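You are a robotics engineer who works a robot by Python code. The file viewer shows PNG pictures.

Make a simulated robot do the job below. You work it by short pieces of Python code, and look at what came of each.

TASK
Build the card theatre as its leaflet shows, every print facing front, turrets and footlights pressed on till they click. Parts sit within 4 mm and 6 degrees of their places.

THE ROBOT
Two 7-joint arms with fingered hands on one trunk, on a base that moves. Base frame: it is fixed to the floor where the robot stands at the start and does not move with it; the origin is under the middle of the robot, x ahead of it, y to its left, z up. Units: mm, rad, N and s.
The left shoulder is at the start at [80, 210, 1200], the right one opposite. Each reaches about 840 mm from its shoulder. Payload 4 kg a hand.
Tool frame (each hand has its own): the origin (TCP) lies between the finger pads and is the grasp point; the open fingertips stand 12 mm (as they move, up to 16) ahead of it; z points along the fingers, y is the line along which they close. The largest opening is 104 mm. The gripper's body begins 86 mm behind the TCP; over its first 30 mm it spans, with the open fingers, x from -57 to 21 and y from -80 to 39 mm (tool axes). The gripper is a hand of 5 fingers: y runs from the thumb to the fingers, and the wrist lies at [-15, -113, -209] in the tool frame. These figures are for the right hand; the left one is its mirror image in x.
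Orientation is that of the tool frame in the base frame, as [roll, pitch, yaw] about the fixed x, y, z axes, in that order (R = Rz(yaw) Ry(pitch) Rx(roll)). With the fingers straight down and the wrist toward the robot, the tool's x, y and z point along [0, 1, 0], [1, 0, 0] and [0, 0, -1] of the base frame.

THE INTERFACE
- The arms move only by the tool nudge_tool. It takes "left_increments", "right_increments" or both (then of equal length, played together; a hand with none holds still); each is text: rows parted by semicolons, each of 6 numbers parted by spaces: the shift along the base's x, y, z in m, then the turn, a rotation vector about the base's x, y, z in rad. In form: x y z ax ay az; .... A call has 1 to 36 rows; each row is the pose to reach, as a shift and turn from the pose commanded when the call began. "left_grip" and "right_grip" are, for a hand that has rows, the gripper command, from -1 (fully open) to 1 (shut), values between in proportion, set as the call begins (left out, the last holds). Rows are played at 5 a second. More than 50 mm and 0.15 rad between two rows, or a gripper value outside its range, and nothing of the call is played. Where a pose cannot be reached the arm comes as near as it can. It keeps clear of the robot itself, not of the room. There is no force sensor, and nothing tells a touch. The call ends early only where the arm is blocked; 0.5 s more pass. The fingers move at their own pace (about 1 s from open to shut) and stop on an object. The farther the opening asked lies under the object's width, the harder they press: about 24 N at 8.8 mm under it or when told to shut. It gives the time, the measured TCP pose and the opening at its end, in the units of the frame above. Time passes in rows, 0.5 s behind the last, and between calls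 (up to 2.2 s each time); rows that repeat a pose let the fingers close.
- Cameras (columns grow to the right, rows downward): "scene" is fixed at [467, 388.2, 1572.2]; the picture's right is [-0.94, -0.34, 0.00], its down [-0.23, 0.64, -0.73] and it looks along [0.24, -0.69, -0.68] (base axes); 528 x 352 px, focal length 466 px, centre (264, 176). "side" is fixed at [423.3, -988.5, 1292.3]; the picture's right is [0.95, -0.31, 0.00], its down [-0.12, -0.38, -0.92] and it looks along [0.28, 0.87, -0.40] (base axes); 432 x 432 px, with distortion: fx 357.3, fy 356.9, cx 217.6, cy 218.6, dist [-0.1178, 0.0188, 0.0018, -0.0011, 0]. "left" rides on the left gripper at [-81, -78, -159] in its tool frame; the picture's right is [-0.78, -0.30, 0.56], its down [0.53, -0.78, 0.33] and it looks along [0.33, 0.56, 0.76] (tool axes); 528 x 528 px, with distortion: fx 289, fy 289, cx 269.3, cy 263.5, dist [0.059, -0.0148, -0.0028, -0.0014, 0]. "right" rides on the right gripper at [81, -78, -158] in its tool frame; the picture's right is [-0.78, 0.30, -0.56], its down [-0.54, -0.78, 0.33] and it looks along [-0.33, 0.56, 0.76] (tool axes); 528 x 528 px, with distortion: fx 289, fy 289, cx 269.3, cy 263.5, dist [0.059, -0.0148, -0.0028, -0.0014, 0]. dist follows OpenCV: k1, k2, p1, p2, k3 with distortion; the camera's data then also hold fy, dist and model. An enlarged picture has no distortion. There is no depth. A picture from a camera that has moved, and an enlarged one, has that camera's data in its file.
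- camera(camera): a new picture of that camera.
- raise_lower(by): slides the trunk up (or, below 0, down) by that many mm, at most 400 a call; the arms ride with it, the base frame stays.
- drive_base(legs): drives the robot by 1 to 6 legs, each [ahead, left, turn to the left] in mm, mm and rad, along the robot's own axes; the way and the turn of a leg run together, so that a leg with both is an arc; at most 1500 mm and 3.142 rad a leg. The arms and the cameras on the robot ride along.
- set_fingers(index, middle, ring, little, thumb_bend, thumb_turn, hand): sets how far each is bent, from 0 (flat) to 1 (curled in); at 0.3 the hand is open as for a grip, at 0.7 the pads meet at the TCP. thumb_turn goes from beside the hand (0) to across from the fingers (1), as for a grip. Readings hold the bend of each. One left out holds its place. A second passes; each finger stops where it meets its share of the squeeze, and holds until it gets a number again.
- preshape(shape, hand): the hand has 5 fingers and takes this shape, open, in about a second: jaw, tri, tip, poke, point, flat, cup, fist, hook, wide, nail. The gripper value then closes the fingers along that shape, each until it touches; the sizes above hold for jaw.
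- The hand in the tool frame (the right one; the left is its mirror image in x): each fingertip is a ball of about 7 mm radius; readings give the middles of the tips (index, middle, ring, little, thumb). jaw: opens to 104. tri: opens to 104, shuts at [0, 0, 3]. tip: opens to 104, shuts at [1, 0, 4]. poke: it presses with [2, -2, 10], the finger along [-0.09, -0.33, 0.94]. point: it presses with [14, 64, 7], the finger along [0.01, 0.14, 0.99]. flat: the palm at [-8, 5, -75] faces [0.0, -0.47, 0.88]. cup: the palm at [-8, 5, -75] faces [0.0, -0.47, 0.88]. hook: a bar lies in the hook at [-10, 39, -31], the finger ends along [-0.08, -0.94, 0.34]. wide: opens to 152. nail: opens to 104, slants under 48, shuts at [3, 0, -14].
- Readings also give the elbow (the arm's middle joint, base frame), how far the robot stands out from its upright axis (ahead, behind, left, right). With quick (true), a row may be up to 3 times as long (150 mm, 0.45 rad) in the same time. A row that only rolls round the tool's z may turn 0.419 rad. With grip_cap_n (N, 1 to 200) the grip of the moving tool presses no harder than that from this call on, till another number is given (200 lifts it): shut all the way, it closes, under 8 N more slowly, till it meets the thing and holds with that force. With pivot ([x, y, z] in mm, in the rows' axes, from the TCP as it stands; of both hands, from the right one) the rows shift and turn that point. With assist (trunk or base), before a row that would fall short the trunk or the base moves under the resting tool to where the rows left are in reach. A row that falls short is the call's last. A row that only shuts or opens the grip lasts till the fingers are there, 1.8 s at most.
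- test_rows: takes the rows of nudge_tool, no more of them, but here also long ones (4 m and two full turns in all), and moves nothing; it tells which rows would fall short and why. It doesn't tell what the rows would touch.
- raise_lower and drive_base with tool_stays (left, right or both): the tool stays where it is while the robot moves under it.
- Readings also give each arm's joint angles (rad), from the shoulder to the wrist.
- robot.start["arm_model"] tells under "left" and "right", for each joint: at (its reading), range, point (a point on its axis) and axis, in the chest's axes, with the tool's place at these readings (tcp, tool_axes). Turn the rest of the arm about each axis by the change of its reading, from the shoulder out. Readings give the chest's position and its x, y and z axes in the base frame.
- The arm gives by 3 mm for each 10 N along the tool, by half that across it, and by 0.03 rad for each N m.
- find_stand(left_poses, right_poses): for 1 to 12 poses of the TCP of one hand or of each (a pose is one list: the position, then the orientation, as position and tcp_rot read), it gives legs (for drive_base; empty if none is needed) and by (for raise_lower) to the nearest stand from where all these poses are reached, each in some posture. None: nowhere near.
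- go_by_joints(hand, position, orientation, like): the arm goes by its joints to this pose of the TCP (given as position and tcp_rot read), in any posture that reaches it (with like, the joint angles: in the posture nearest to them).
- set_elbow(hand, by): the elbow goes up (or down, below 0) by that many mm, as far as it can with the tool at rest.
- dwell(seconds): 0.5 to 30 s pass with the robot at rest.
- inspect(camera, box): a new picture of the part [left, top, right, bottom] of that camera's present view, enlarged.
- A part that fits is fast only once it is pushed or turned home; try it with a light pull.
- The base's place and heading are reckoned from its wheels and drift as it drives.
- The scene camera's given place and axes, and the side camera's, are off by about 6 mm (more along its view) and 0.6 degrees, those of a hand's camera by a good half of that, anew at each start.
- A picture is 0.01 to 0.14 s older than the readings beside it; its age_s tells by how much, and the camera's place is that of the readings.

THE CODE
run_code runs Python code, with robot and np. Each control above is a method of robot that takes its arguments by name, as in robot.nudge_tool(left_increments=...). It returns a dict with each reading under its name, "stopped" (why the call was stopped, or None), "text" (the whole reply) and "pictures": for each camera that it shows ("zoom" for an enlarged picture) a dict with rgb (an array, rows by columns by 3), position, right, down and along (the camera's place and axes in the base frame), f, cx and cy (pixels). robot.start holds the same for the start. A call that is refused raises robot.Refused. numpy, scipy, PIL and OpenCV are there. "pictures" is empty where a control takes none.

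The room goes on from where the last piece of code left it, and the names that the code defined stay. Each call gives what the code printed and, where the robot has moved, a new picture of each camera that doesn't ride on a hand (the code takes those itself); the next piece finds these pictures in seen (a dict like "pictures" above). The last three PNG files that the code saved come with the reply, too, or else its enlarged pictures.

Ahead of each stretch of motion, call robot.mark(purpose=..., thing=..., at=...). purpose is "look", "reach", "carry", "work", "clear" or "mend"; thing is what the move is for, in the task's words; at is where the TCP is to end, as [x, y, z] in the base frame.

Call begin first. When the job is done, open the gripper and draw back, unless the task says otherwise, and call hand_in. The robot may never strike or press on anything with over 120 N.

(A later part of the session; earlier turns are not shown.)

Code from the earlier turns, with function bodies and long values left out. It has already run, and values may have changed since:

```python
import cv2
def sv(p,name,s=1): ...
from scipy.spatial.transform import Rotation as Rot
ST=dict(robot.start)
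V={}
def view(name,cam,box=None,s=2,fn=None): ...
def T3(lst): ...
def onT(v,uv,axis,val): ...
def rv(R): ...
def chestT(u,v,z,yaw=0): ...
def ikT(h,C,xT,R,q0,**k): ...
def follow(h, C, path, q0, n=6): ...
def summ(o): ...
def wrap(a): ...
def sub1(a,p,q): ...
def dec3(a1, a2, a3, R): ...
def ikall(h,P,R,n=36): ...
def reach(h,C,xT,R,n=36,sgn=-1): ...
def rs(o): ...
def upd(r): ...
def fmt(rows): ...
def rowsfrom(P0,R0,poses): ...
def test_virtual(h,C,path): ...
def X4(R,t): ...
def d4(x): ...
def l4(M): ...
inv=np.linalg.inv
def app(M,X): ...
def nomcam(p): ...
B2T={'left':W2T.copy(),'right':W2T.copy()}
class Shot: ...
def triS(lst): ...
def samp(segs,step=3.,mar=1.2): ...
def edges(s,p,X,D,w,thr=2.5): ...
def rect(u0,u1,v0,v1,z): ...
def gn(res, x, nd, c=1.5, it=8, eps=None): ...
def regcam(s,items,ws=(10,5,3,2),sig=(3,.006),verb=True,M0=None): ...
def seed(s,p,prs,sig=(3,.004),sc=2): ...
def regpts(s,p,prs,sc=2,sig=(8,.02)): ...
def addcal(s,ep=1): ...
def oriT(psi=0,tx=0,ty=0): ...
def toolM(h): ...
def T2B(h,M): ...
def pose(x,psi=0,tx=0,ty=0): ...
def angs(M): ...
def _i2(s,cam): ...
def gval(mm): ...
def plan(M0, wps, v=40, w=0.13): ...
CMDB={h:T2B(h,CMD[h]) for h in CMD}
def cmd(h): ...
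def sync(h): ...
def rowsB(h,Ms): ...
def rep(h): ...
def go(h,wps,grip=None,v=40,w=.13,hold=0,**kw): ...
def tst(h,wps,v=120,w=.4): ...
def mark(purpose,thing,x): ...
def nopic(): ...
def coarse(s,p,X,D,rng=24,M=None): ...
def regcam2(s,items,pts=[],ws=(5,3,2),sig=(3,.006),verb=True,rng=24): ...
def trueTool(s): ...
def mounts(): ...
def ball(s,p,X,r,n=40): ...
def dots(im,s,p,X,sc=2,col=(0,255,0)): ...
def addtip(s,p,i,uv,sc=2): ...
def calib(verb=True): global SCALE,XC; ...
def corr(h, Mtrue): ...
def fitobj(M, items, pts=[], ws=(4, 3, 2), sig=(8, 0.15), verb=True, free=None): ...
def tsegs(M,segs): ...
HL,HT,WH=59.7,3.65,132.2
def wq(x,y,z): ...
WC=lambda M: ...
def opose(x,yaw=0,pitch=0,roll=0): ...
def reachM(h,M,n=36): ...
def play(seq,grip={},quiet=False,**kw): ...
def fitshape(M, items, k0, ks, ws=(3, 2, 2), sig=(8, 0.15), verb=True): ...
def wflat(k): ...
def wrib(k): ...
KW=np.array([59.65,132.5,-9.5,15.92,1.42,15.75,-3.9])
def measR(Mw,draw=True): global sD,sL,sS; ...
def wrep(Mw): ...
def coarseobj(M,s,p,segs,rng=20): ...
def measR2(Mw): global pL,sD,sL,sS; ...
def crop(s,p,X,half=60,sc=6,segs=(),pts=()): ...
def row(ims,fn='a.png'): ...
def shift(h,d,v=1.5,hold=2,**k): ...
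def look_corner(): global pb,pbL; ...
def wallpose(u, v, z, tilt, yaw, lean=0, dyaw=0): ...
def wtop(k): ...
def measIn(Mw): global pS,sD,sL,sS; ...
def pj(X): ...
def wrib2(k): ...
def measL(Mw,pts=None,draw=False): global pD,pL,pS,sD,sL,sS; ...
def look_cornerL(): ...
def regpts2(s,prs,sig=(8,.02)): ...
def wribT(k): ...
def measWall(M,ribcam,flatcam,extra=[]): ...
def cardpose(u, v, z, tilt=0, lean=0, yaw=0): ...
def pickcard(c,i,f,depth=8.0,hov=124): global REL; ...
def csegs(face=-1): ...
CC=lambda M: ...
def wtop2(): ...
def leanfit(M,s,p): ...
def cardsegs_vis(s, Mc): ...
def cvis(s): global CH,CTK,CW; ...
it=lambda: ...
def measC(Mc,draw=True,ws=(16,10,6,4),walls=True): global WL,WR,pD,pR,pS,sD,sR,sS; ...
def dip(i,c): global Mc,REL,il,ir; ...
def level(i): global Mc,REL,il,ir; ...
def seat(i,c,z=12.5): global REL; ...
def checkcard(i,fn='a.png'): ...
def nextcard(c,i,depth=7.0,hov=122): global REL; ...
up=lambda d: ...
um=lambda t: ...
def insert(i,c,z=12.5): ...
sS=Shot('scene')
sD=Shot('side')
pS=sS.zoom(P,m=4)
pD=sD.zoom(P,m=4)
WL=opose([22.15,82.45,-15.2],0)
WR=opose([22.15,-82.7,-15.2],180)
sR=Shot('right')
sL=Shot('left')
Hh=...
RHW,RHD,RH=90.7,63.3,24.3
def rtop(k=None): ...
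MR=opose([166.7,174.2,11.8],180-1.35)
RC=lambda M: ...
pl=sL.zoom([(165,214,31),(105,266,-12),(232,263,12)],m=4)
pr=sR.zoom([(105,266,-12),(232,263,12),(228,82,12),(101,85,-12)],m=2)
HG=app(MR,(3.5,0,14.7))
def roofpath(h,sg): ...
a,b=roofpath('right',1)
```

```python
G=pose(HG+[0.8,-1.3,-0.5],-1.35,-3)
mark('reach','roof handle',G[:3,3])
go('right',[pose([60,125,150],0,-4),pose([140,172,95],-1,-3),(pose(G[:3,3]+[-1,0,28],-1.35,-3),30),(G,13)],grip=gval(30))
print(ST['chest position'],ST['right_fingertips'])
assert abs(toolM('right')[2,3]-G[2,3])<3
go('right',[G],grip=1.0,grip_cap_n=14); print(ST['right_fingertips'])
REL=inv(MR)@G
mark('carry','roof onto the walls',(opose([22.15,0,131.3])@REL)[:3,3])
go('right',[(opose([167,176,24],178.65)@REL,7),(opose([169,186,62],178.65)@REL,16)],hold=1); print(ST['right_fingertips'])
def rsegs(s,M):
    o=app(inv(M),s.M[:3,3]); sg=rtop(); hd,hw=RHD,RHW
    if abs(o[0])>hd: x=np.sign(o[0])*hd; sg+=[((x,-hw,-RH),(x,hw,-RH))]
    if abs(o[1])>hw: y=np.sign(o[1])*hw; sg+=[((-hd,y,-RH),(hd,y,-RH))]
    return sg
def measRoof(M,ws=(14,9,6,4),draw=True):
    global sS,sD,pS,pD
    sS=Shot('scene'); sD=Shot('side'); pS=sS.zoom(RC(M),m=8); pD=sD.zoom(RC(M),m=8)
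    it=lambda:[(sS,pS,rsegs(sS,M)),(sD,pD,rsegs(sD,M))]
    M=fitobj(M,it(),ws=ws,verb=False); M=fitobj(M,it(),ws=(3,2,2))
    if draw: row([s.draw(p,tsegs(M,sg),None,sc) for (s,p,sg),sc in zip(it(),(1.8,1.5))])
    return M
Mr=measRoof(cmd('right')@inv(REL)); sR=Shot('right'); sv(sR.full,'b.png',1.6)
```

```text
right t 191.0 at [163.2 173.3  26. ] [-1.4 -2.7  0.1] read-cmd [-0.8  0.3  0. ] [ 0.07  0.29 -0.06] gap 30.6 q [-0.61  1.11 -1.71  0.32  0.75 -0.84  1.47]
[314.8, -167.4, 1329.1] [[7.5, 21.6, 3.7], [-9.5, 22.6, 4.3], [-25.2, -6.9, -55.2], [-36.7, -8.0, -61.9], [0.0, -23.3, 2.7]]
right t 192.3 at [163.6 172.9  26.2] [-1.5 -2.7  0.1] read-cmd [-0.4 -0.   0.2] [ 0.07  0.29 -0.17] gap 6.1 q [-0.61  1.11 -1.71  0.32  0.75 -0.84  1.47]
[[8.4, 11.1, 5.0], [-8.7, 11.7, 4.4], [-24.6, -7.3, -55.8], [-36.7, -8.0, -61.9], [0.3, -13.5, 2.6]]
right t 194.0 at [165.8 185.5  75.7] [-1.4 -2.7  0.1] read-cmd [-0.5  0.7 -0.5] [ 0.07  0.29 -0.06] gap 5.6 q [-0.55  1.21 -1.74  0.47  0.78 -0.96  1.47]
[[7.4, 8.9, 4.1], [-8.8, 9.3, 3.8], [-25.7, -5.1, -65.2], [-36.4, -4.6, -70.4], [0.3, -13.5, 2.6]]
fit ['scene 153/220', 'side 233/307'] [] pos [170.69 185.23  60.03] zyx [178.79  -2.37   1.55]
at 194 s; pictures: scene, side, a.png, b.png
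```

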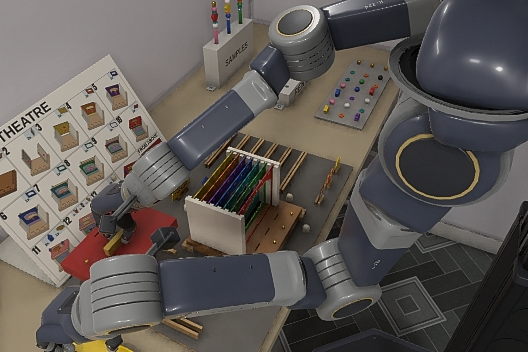

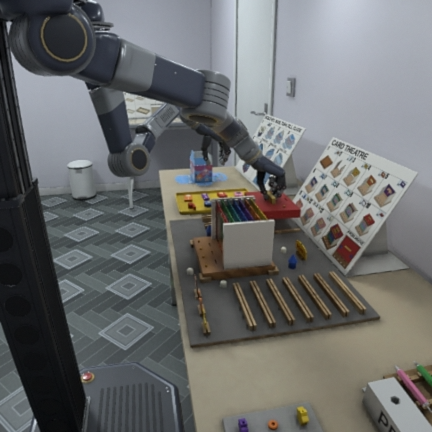

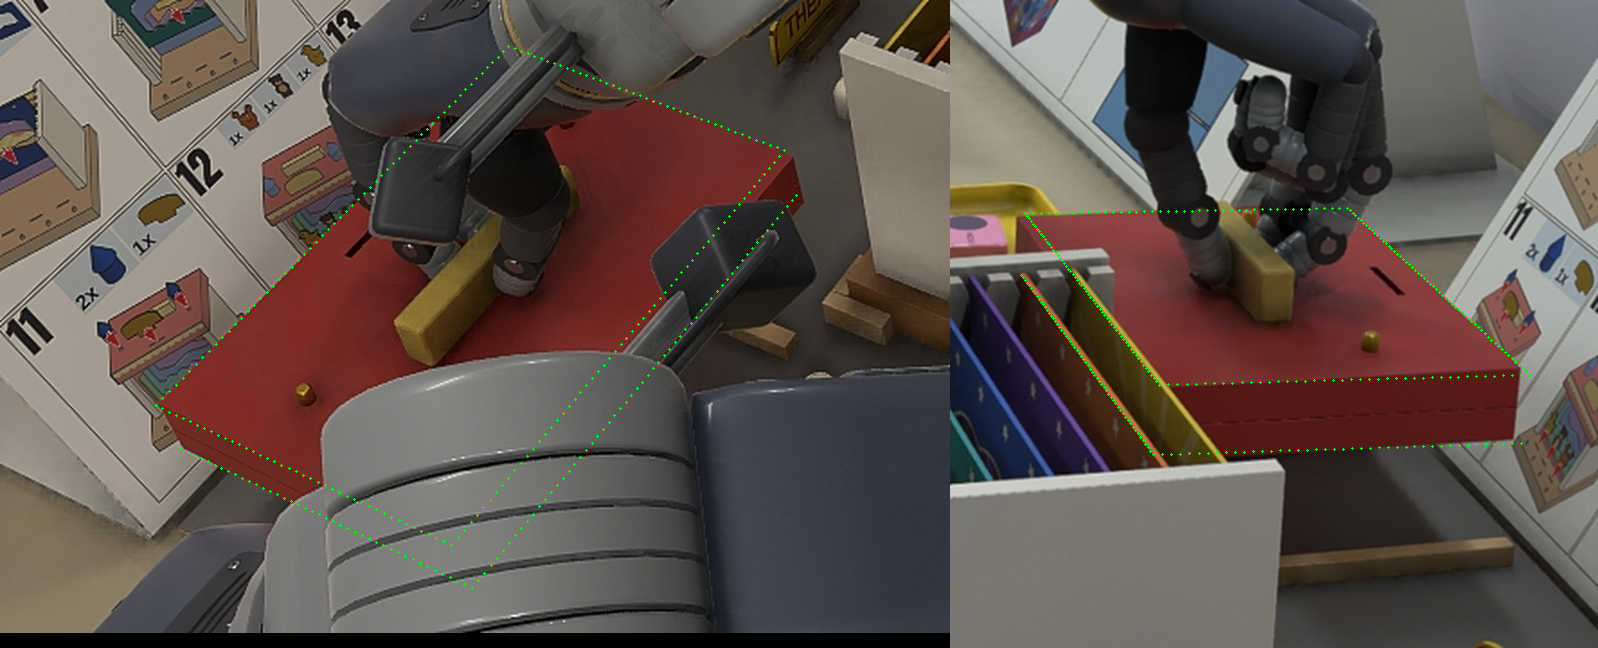

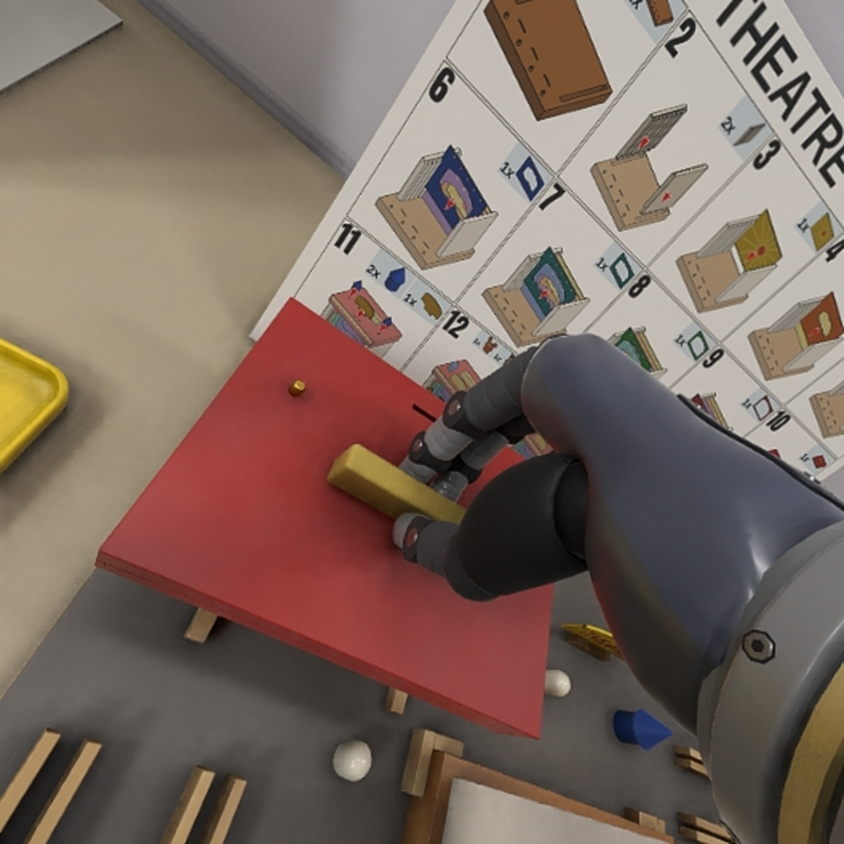

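```python
Mr2=cmd('right')@inv(REL); Mr2[:3,:3]=Rot.from_euler('ZYX',[178.7,-1.5,0.8],degrees=True).as_matrix(); REL=inv(Mr2)@cmd('right')
P=lambda x,yaw:opose(x,180+yaw)@REL
wp=[(P([165,186,158],3),35),P([128,145,168],55),P([70,70,168],125),P([22.15,0,163],179.9),(P([22.15,0,151],179.9),8)]
if tst('right',wp,v=40,w=.115):
    go('right',wp,w=.115,hold=2); print(ST['right_fingertips'],app(B2T['right'],ST['right_elbow']).round())
    Mr=measRoof(cmd('right')@inv(REL)); sR=Shot('right'); sv(sR.full,'b.png',1.6)
```

```text
33 right hand would fall short: row 31, 32, 33 (row 31: joint 6, 7 at its end (1 is at the shoulder); short by 1.0 mm and 0.279 rad; another posture of the arm reaches the last pose; with assist the robot looks for a place from which the rows are in reach)
at 194 s; pictures: scene, side
```

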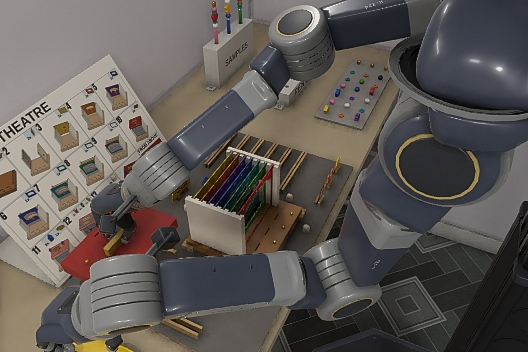

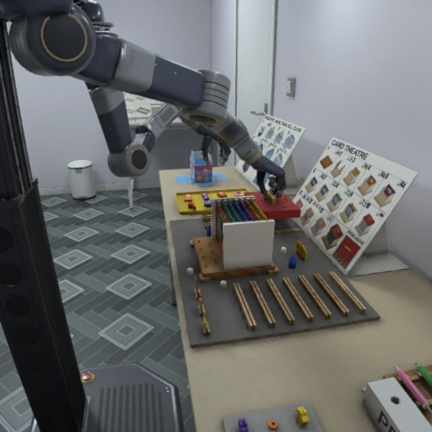

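```python
endp=[P([22.15,0,163],179.9),(P([22.15,0,151],179.9),8)]; low=[(P([22.15,0,131],179.9),10)]
opts={'a':[(P([165,190,152],0),35),P([130,150,165],50),P([70,70,165],120)],
'b':[(P([160,180,158],3),35),P([90,110,168],50),P([40,30,168],110)],
'c':[(P([160,180,158],3),35),P([60,60,168],40),P([22,0,168],100)],
'd':[(P([165,186,158],3),35),P([140,140,175],70),P([90,60,175],140)],
'e':[(P([165,186,158],3),35),P([128,145,200],55),P([70,70,200],125)]}
for k,w in opts.items():
    for ww in (.14,.125):
        n=len(plan(cmd('right'),w+endp+low,40,ww))
        if n<=36: print(k,ww,end=' '); tst('right',w+endp+low,v=40,w=ww)
for M in [cmd('right'),opts['a'][1],opts['a'][2],endp[0]]:
    print([(s[0],round(float(s[2]),2),int(s[1][6]*57)) for s in reachM('right',M,24)])
nopic()
```

```text
a 0.14 30 right hand would fall short: row 26, 27, 28, 29, 30 (row 26: joint 6, 7 at its end (1 is at the shoulder); short by 1.0 mm and 0.297 rad; another posture of the arm reaches the last pose; with assist the robot looks for a place from which the rows are in reach)
a 0.125 33 right hand would fall short: row 29, 30, 31, 32, 33 (row 29: joint 6, 7 at its end (1 is at the shoulder); short by 1.0 mm and 0.279 rad; another posture of the arm reaches the last pose; with assist the robot looks for a place from which the rows are in reach)
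b 0.14 30 right hand would fall short: row 26, 27, 28, 29, 30 (row 26: joint 6, 7 at its end (1 is at the shoulder); short by 1.0 mm and 0.279 rad; another posture of the arm reaches the last pose; with assist the robot looks for a place from which the rows are in reach)
b 0.125 32 right hand would fall short: row 28, 29, 30, 31, 32 (row 28: joint 6, 7 at its end (1 is at the shoulder); short by 1.0 mm and 0.279 rad; another posture of the arm reaches the last pose; with assist the robot looks for a place from which the rows are in reach)
c 0.14 30 right hand would fall short: row 26, 27, 28, 29, 30 (row 26: joint 6, 7 at its end (1 is at the shoulder); short by 1.0 mm and 0.279 rad; another posture of the arm reaches the last pose; with assist the robot looks for a place from which the rows are in reach)
c 0.125 32 right hand would fall short: row 28, 29, 30, 31, 32 (row 28: joint 6, 7 at its end (1 is at the shoulder); short by 1.0 mm and 0.279 rad; another posture of the arm reaches the last pose; with assist the robot looks for a place from which the rows are in reach)
d 0.14 30 right hand would fall short: row 26, 27, 28, 29, 30 (row 26: joint 6, 7 at its end (1 is at the shoulder); short by 1.0 mm and 0.279 rad; another posture of the arm reaches the last pose; with assist the robot looks for a place from which the rows are in reach)
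d 0.125 32 right hand would fall short: row 28, 29, 30, 31, 32 (row 28: joint 6, 7 at its end (1 is at the shoulder); short by 0.0 mm and 0.279 rad; another posture of the arm reaches the last pose; with assist the robot looks for a place from which the rows are in reach)
e 0.14 30 right hand would fall short: row 26, 27, 28, 29, 30 (row 26: joint 6, 7 at its end (1 is at the shoulder); short by 1.0 mm and 0.279 rad; another posture of the arm reaches the last pose; with assist the robot looks for a place from which the rows are in reach)
e 0.125 32 right hand would fall short: row 28, 29, 30, 31, 32 (row 28: joint 6, 7 at its end (1 is at the shoulder); short by 1.0 mm and 0.279 rad; another posture of the arm reaches the last pose; with assist the robot looks for a place from which the rows are in reach)
[(-135, 0.16, 90), (-120, 0.4, 88), (-105, 0.46, 86), (-90, 0.46, 83), (-75, 0.46, 79), (-60, 0.46, 75), (-45, 0.46, 71), (-30, 0.46, 67), (-15, 0.46, 63), (0, 0.46, 59), (15, 0.46, 56), (30, 0.46, 53), (45, 0.46, 51), (60, 0.46, 50), (75, 0.46, 51), (90, 0.46, 53), (105, 0.46, 56), (120, 0.16, 62)]
[(-135, 0.2, 40), (-120, 0.42, 37), (-105, 0.64, 33), (-90, 0.81, 27), (-75, 0.95, 21), (-60, 1.08, 14), (-45, 0.98, 7), (-30, 0.89, 0), (-15, 0.83, -9), (0, 0.78, -17), (15, 0.76, -26), (30, 0.76, -35), (45, 0.79, -44), (60, 0.71, -52), (75, 0.69, -61), (90, 0.69, -68), (105, 0.63, -75), (120, 0.42, -82), (135, 0.19, -88)]
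[(-120, 0.1, -96), (-105, 0.38, -90), (-90, 0.65, -85), (-75, 0.67, -81), (-60, 0.56, -80), (-45, 0.44, -79), (-30, 0.33, -81), (-15, 0.23, -84), (0, 0.14, -88), (15, 0.08, -94), (30, 0.04, -100), (45, 0.03, -107), (60, 0.06, -114), (75, 0.11, -120), (90, 0.19, -125), (105, 0.29, -128), (120, 0.4, -130), (135, 0.19, -131)]
[(-135, 0.16, -142), (-120, 0.29, -137), (-105, 0.22, -133), (-90, 0.14, -130), (-75, 0.05, -128)]
at 194 s; pictures: scene, side, a.png
```

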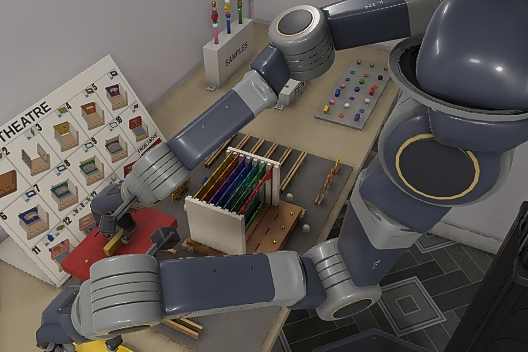

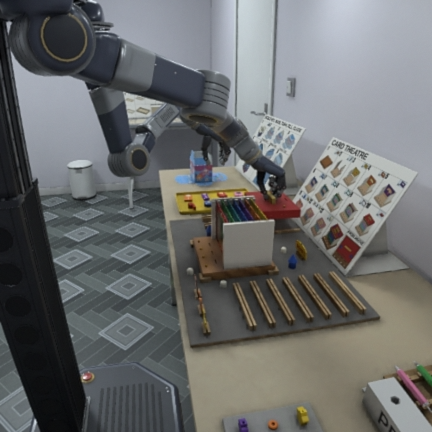

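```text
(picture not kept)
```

```python
def dz(wps,d):
    out=[]
    for w in wps:
        M,v=w if isinstance(w,tuple) else (w,None); M=M.copy(); M[2,3]-=d; out.append((M,v) if v else M)
    return out
for d in (60,80,95):
    for k in 'ac':
        print(d,k,end=' '); tst('right',dz(opts[k]+endp+low,d),v=40,w=.125)
    M=dz(low,d)[0][0]; print([(s[0],round(float(s[2]),2)) for s in reachM('right',M,12)])
nopic()
```

```text
60 a 31 right hand would fall short: row 27, 28, 29, 30, 31 (row 27: joint 7 at its end (1 is at the shoulder); short by 1.0 mm and 0.401 rad; another posture of the arm reaches the last pose; with assist the robot looks for a place from which the rows are in reach)
60 c 31 right hand would fall short: row 27, 28, 29, 30, 31 (row 27: joint 6, 7 at its end (1 is at the shoulder); short by 2.0 mm and 0.367 rad; another posture of the arm reaches the last pose; with assist the robot looks for a place from which the rows are in reach)
[(-120, 0.34), (-90, 0.23), (-60, 0.1), (90, 0.03), (120, 0.04)]
80 a 30 right hand would fall short: row 26, 27, 28, 29, 30 (row 26: joint 7 at its end (1 is at the shoulder); short by 1.0 mm and 0.436 rad; another posture of the arm reaches the last pose; with assist the robot looks for a place from which the rows are in reach)
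80 c 30 right hand would fall short: row 26, 27, 28, 29, 30 (row 26: joint 7 at its end (1 is at the shoulder); short by 1.0 mm and 0.436 rad; another posture of the arm reaches the last pose; with assist the robot looks for a place from which the rows are in reach)
[(-120, 0.33), (-90, 0.25), (-60, 0.14), (-30, 0.05), (60, 0.04), (90, 0.07), (120, 0.08)]
95 a 30 right hand would fall short: row 26, 27, 28, 29, 30 (row 26: joint 7 at its end (1 is at the shoulder); short by 2.0 mm and 0.471 rad; another posture of the arm reaches the last pose; with assist the robot looks for a place from which the rows are in reach)
95 c 30 right hand would fall short: row 26, 27, 28, 29, 30 (row 26: joint 7 at its end (1 is at the shoulder); short by 2.0 mm and 0.454 rad; another posture of the arm reaches the last pose; with assist the robot looks for a place from which the rows are in reach)
[(-120, 0.28), (-90, 0.25), (-60, 0.17), (-30, 0.1), (0, 0.06), (30, 0.05), (60, 0.1), (90, 0.11), (120, 0.11)]
at 194 s; pictures: scene, side, a.png
```

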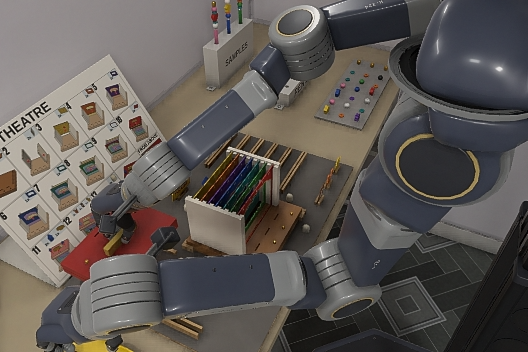

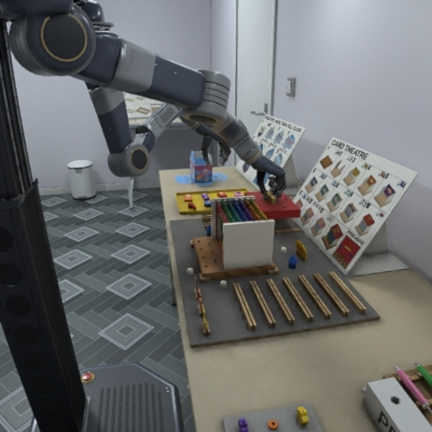

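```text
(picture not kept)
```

```python
def rowsB(h,Ms):
    B0=CMDB[h]; Bs=[T2B(h,M) for M in Ms]; rows=[]; prev=np.zeros(3)
    for B in Bs:
        r=Rot.from_matrix(B[:3,:3]@B0[:3,:3].T).as_rotvec(); n=np.linalg.norm(r)
        if n>2:
            r2=r*(n-2*np.pi)/n
            if np.linalg.norm(r2-prev)<np.linalg.norm(r-prev): r=r2
        prev=r; rows.append(np.r_[(B[:3,3]-B0[:3,3])/1000,r])
    return rows,Bs[-1]
ok=tst('right',wp+low,v=40,w=.12)
if ok:
    go('right',wp,w=.12,hold=2); print(ST['right_fingertips'],app(B2T['right'],ST['right_elbow']).round())
    Mr=measRoof(cmd('right')@inv(REL)); sR=Shot('right'); sv(sR.full,'b.png',1.6)
```

```text
33 every row is in reach
right t 200.7 at [ 24.3   2.7 165.6] [179.6  -4.4   0.7] read-cmd [-0.9  1.3  0.5] [ 0.06 -0.1  -0.19] gap 5.2 q [-0.06  1.31 -1.59  0.73  1.93 -1.87 -2.29]
[[7.9, 8.9, 4.9], [-10.6, 8.9, 4.0], [-25.1, -5.6, -66.3], [-37.1, -4.6, -71.5], [0.3, -13.5, 2.6]] [ -36. -210.  423.]
fit ['scene 215/320', 'side 237/309'] [] pos [ 21.56   1.94 150.58] zyx [-1.19 -1.37  0.57]
at 201 s; pictures: scene, side, a.png, b.png
```

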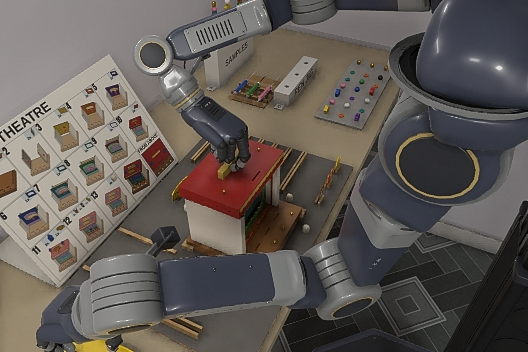

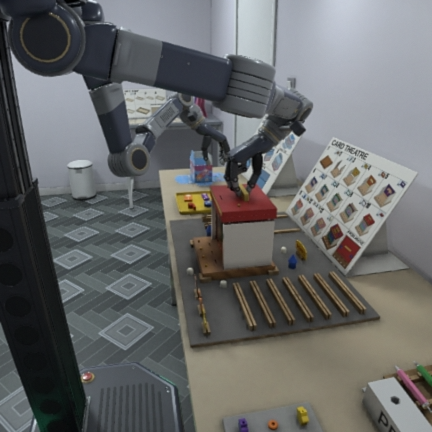

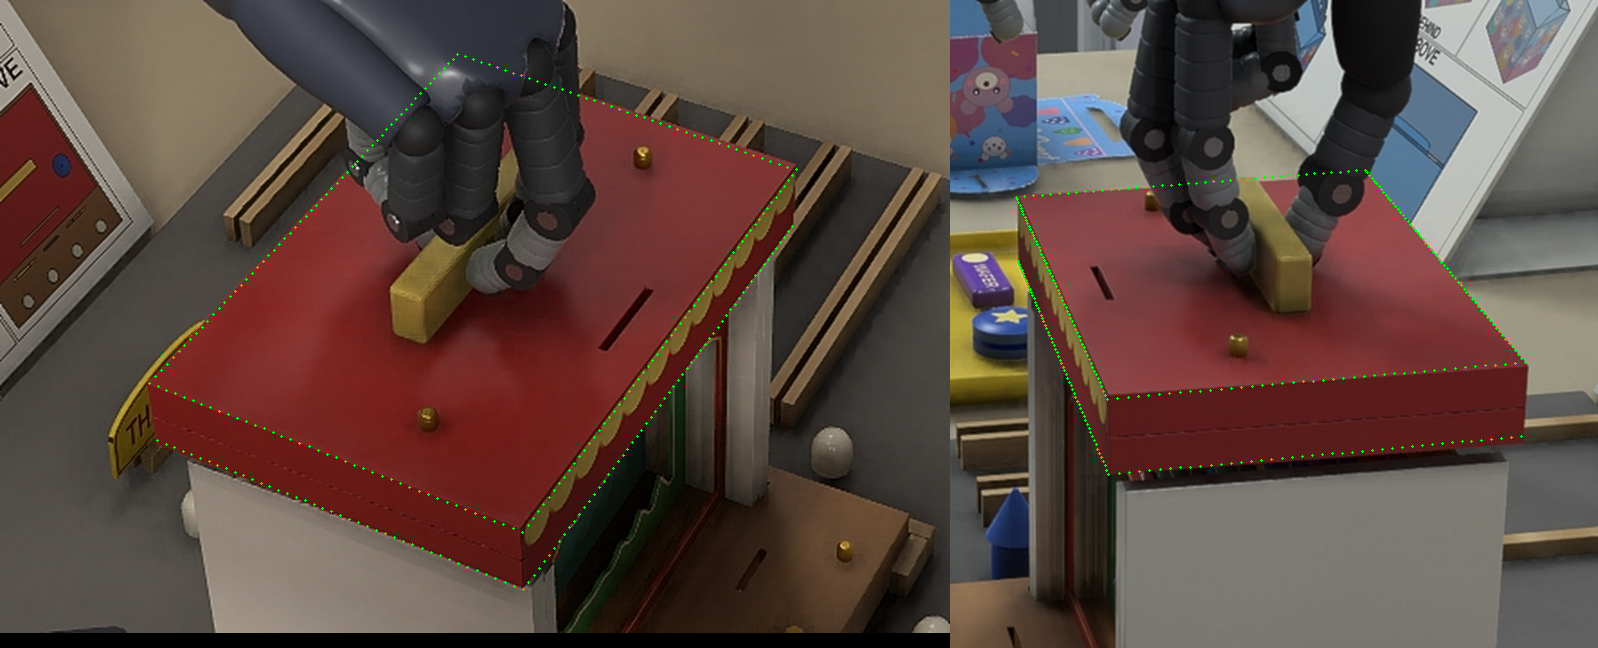

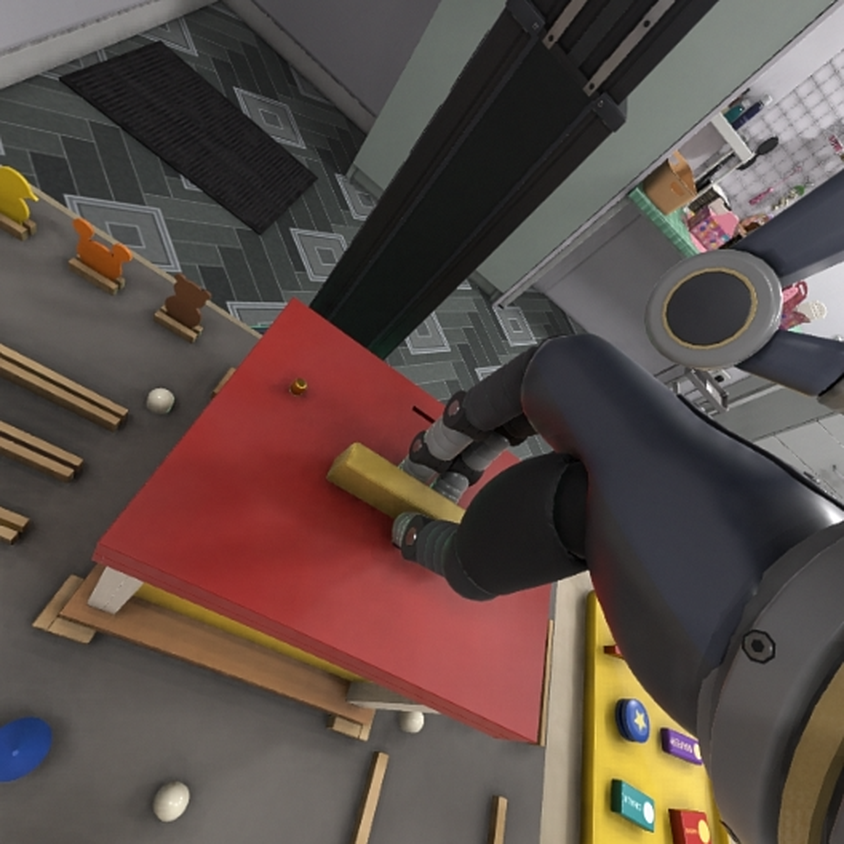

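```python
def rvis(s):
    def fn(k):
        global RHD,RHW,RH
        o=(RHD,RHW,RH); RHD,RHW,RH=k; r=rsegs(s,Mr); RHD,RHW,RH=o; return r
    return fn
Mr,kr=fitshape(Mr,[(sS,pS,rvis(sS)),(sD,pD,rvis(sD))],[RHD,RHW,RH],np.array([1,1,1]),ws=(4,3,2)); RHD,RHW,RH=kr
def wallsides():
    global WL,WR
    sh=lambda sg:[(np.array(a)-[0,0,15],np.array(b)-[0,0,15]) for a,b in sg]; sg=[.01,.01,.01,.05,.02,.001]
    e=lambda x,y,z0,z1:((x*KW[0],y,z0),(x*KW[0],y,z1))
    s=Shot('scene'); d=Shot('side'); p=s.zoom(np.vstack([WC(WL),WC(WR)])); q=d.zoom(np.vstack([WC(WL),WC(WR)]))
    WL=fitobj(WL@opose([0,0,15]),[(s,p,sh([e(1,HT,25,110),e(-1,HT,40,110),e(-1,KW[2],40,100)])),(d,q,sh([e(-1,HT,25,100)]))],ws=(4,3,2),sig=sg)@opose([0,0,-15])
    WR=fitobj(WR@opose([0,0,15]),[(s,p,sh([e(1,HT,25,100),e(1,KW[2],25,100)])),(d,q,sh([e(-1,HT,25,118),e(1,HT,25,118)]))],ws=(4,3,2),sig=sg)@opose([0,0,-15])
    print('outer top middles',app(WL,(0,HT,KW[1])).round(2),app(WR,(0,HT,KW[1])).round(2))
wallsides()
REL=inv(Mr)@cmd('right')
go('right',[opose([22.15,0,117.3+RH+2.5])@REL],v=2.5,w=.02,hold=2)
Mr=measRoof(cmd('right')@inv(REL),ws=(5,3))
```

```text
fit ['scene 280/337', 'side 295/354'] pos [ 22.11   1.17 150.42] zyx [-1.39 -0.39  0.3 ] k [63.88 91.08 25.08]
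fit ['scene 86/86', 'side 30/30'] [] pos [22.15 82.45 -0.2 ] zyx [ 0.01 -0.01 -0.04]
fit ['scene 59/59', 'side 55/70'] [] pos [ 22.15 -82.7   -0.2 ] zyx [-179.95   -0.05    0.41]
outer top middles [ 22.13  86.18 117.3 ] [ 22.25 -85.52 117.32]
right t 202.3 at [ 24.4   0.8 161.1] [-179.1   -4.9    1.1] read-cmd [-0.9  0.3  1.6] [-0.04  0.02 -0.27] gap 5.2 q [-0.08  1.31 -1.59  0.7   1.92 -1.89 -2.33]
fit ['scene 254/337', 'side 322/355'] [] pos [ 22.02  -0.15 145.36] zyx [ 1.57  0.19 -0.07]
at 202 s; pictures: scene, side, a.png
```

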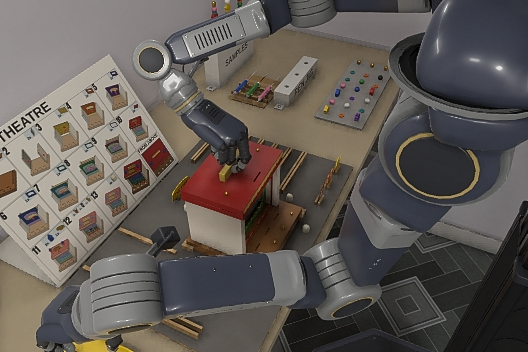

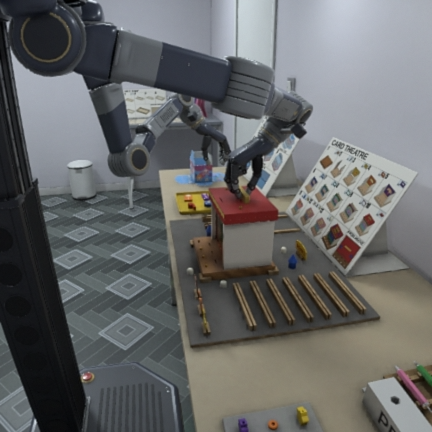

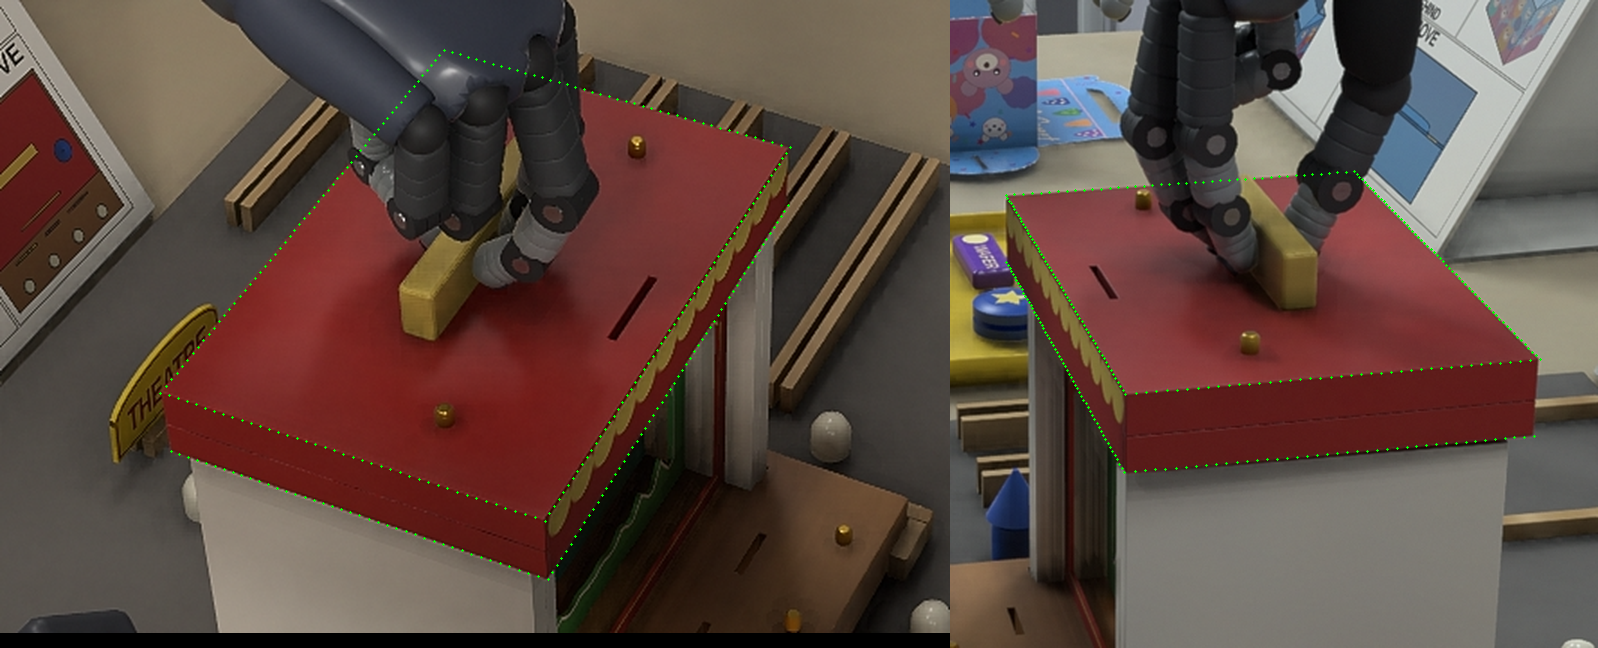

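```python
REL=inv(Mr)@cmd('right')
go('right',[opose([22.15,0.3,117.3+RH+2.2],0,-0.8)@REL],v=2.5,w=.015,hold=2)
Mr=measRoof(cmd('right')@inv(REL),ws=(5,3),draw=False); print(app(Mr,[(a*(RHD-3),b*(RHW-3),-RH) for a in (-1,1) for b in (-1,1)]).round(1)); nopic()
```

```text
right t 203.5 at [ 23.9   1.4 159.1] [179.5  -4.1   1.2] read-cmd [-1.4  0.6  0.3] [-0.17  0.21 -0.12] gap 5.2 q [-0.06  1.3  -1.59  0.73  1.92 -1.86 -2.29]
fit ['scene 250/334', 'side 321/357'] [] pos [ 21.73   0.19 144.35] zyx [ 0.18 -0.72 -0.19]
[[-38.6 -88.2 118.8]
 [-39.1  88.  118.2]
 [ 83.2 -87.8 120.3]
 [ 82.7  88.4 119.7]]
at 204 s; pictures: scene, side, a.png
```

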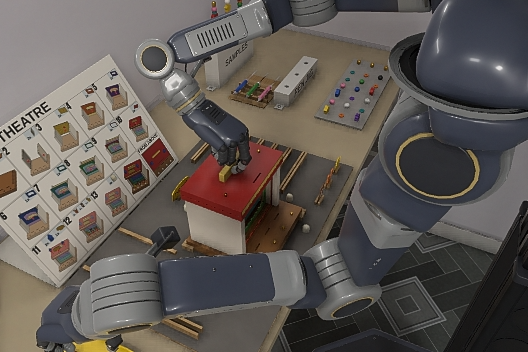

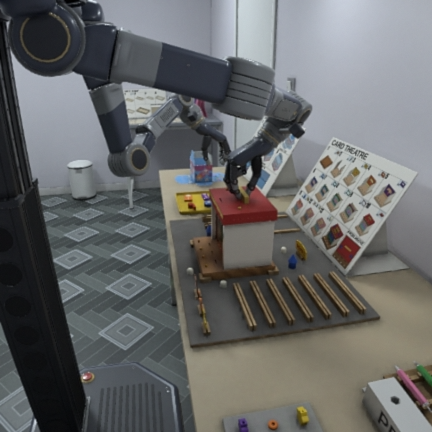

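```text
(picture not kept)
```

```python
import inspect as _insp
print(angs(Mr), Mr[:3,3]); print(cmd('right')[:3,3], angs(cmd('right')))
```

```text
[ 90.174   0.193 179.28 ] [ 21.732   0.19  144.349]
[ 25.229   0.797 158.808] [179.593  -3.907   1.026]
at 204 s; pictures: none, as the robot has not moved
```

```python
Mr=measRoof(Mr)
```

```text
fit ['scene 289/334', 'side 279/356'] [] pos [ 21.59   0.18 144.37] zyx [ 0.08 -0.85 -0.19]
at 204 s; pictures: a.png
```

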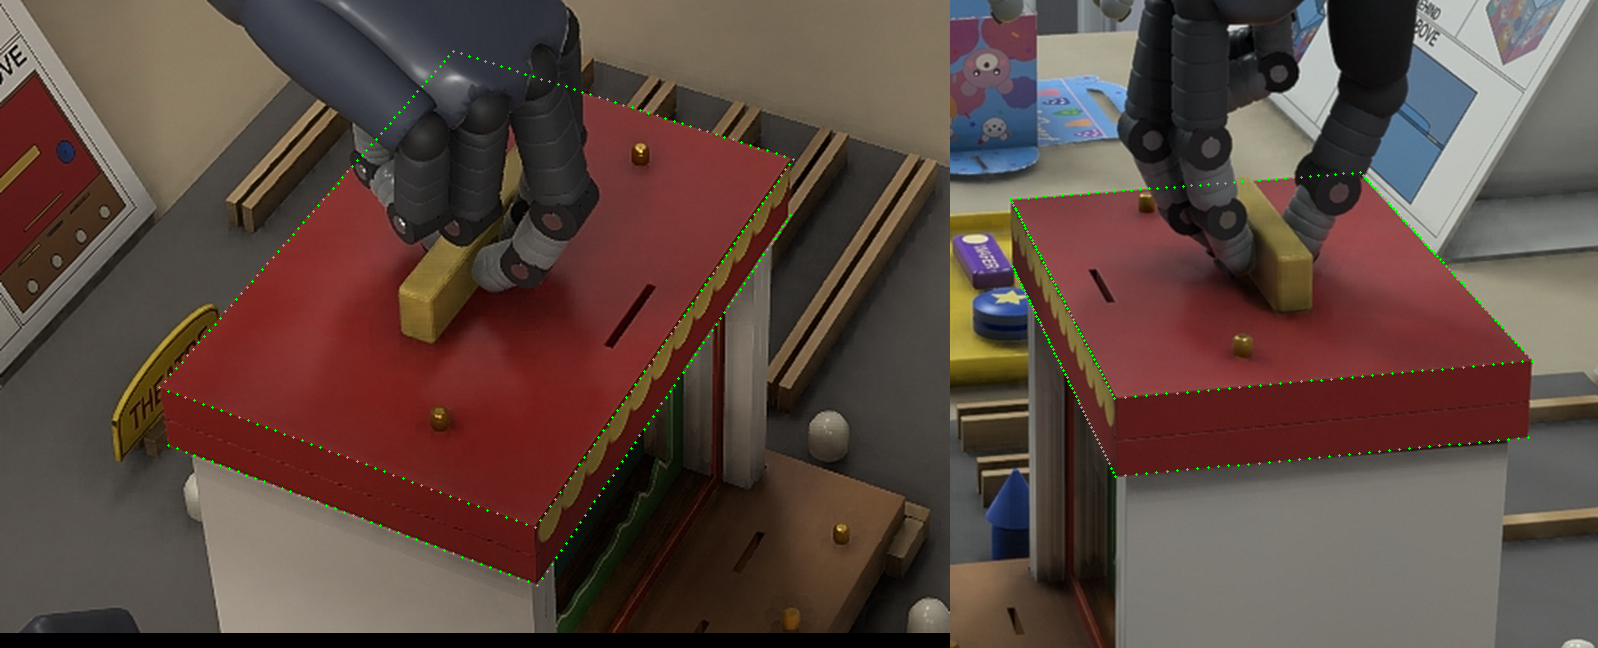

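```python
REL=inv(Mr)@cmd('right')
mark('carry','roof',[25,1,146])
r=go('right',[opose([22.1,0.3,138.3],0,-0.3,0)@REL],v=2,hold=1)
Mr=measRoof(opose([22.1,0.3,138.3],0,-0.3,0))
```

```text
right t 204.8 at [ 26.9   2.1 153.1] [179.6  -4.5   0.6] read-cmd [1.  1.2 0.4] [ 0.21 -0.01  0.01] gap 5.2 q [-0.08  1.29 -1.59  0.7   1.91 -1.86 -2.32]
fit ['scene 283/337', 'side 296/354'] [] pos [ 22.71   0.98 138.16] zyx [-0.13 -0.46  0.14]
at 205 s; pictures: scene, side, a.png
```

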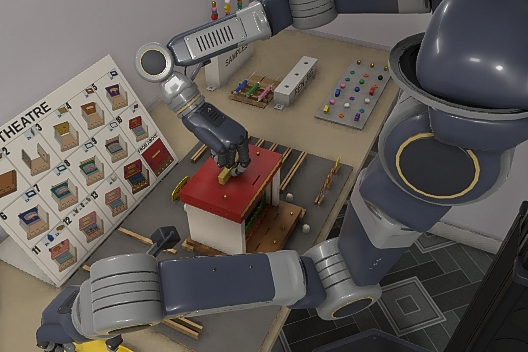

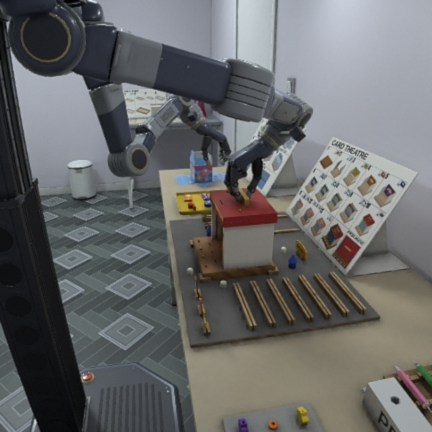

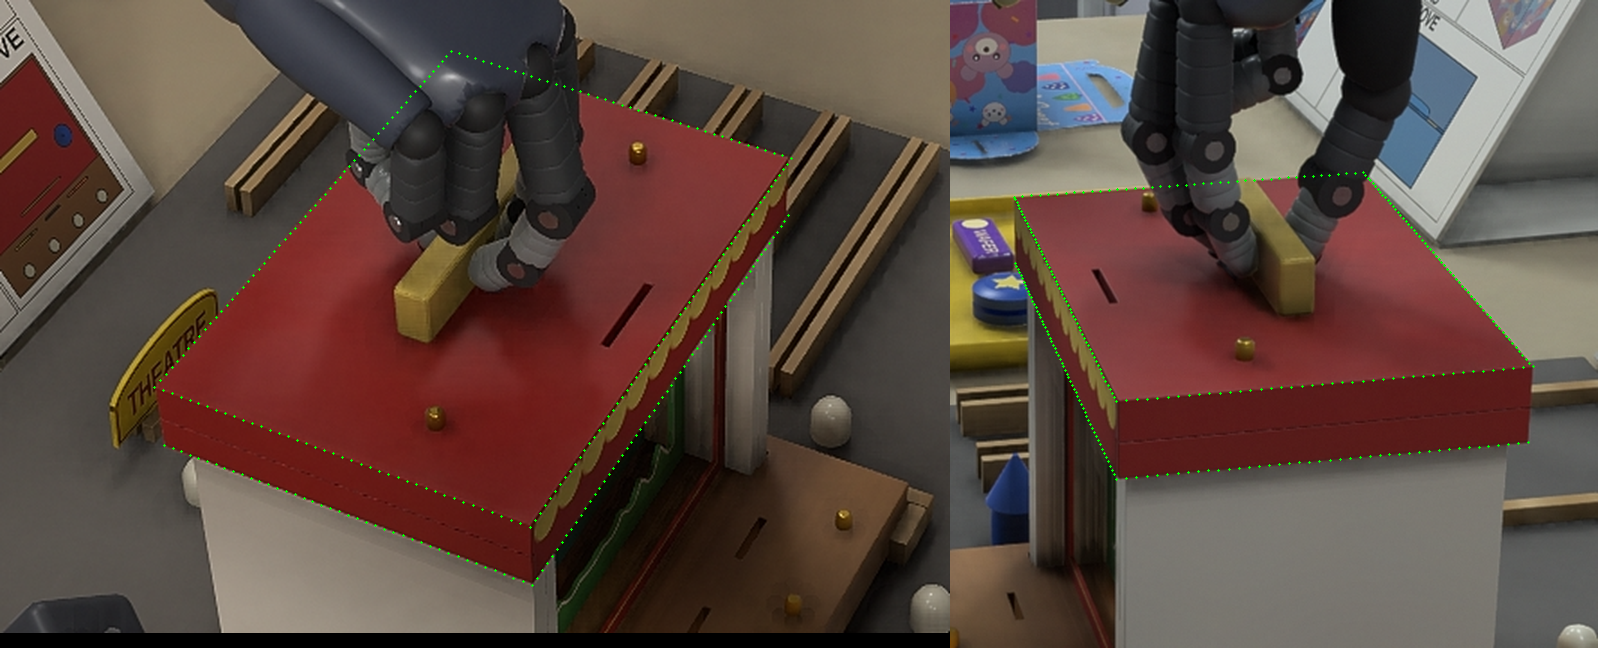

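```python
r=shift('right',[-0.5,-0.5,-7.7],v=2.6,hold=1)
Mr=measRoof(opose([22.2,0.5,131.3],0,-0.3,0))
```

```text
right t 206.1 at [ 24.9   1.1 146.5] [179.6  -4.5   0.7] read-cmd [-0.5  0.8  1.4] [ 0.1  -0.    0.07] gap 5.2 q [-0.08  1.28 -1.59  0.68  1.9  -1.86 -2.33]
fit ['scene 294/333', 'side 301/351'] [] pos [ 22.07   0.64 131.03] zyx [ 0.05 -0.06 -0.04]
at 206 s; pictures: scene, side, a.png
```

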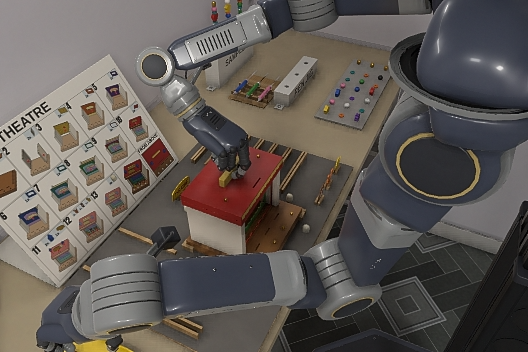

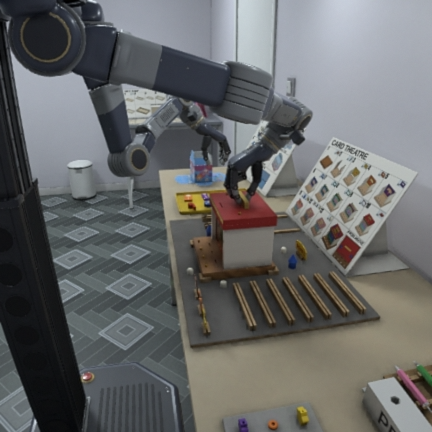

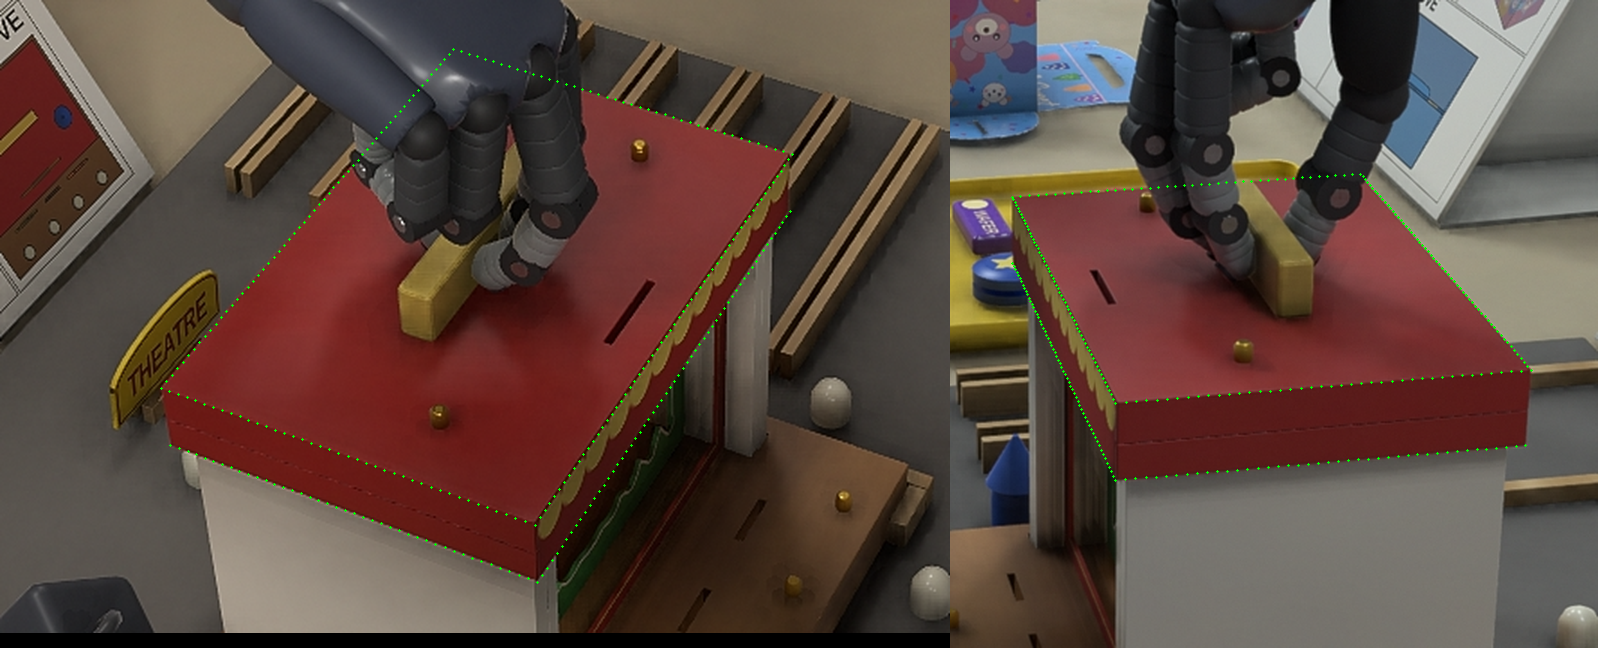

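```python
sD=Shot('side'); sS=Shot('scene')
a=robot.inspect(camera='scene',box=[40,215,110,285])['pictures']['zoom']['rgb']
b=robot.inspect(camera='scene',box=[85,170,155,240])['pictures']['zoom']['rgb']
c=robot.inspect(camera='side',box=[295,190,385,280])['pictures']['zoom']['rgb']
from PIL import Image
row([Image.fromarray(x).resize((640,640),Image.LANCZOS) for x in (a,b,c)],'a.png')
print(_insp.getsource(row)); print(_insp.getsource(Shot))
```

```text
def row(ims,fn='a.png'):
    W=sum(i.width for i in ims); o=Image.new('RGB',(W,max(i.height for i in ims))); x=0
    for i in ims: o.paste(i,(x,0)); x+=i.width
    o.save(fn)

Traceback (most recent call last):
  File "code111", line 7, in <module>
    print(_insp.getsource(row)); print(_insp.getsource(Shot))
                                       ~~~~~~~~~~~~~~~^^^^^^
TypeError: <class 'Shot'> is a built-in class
at 206 s; pictures: a.png
```

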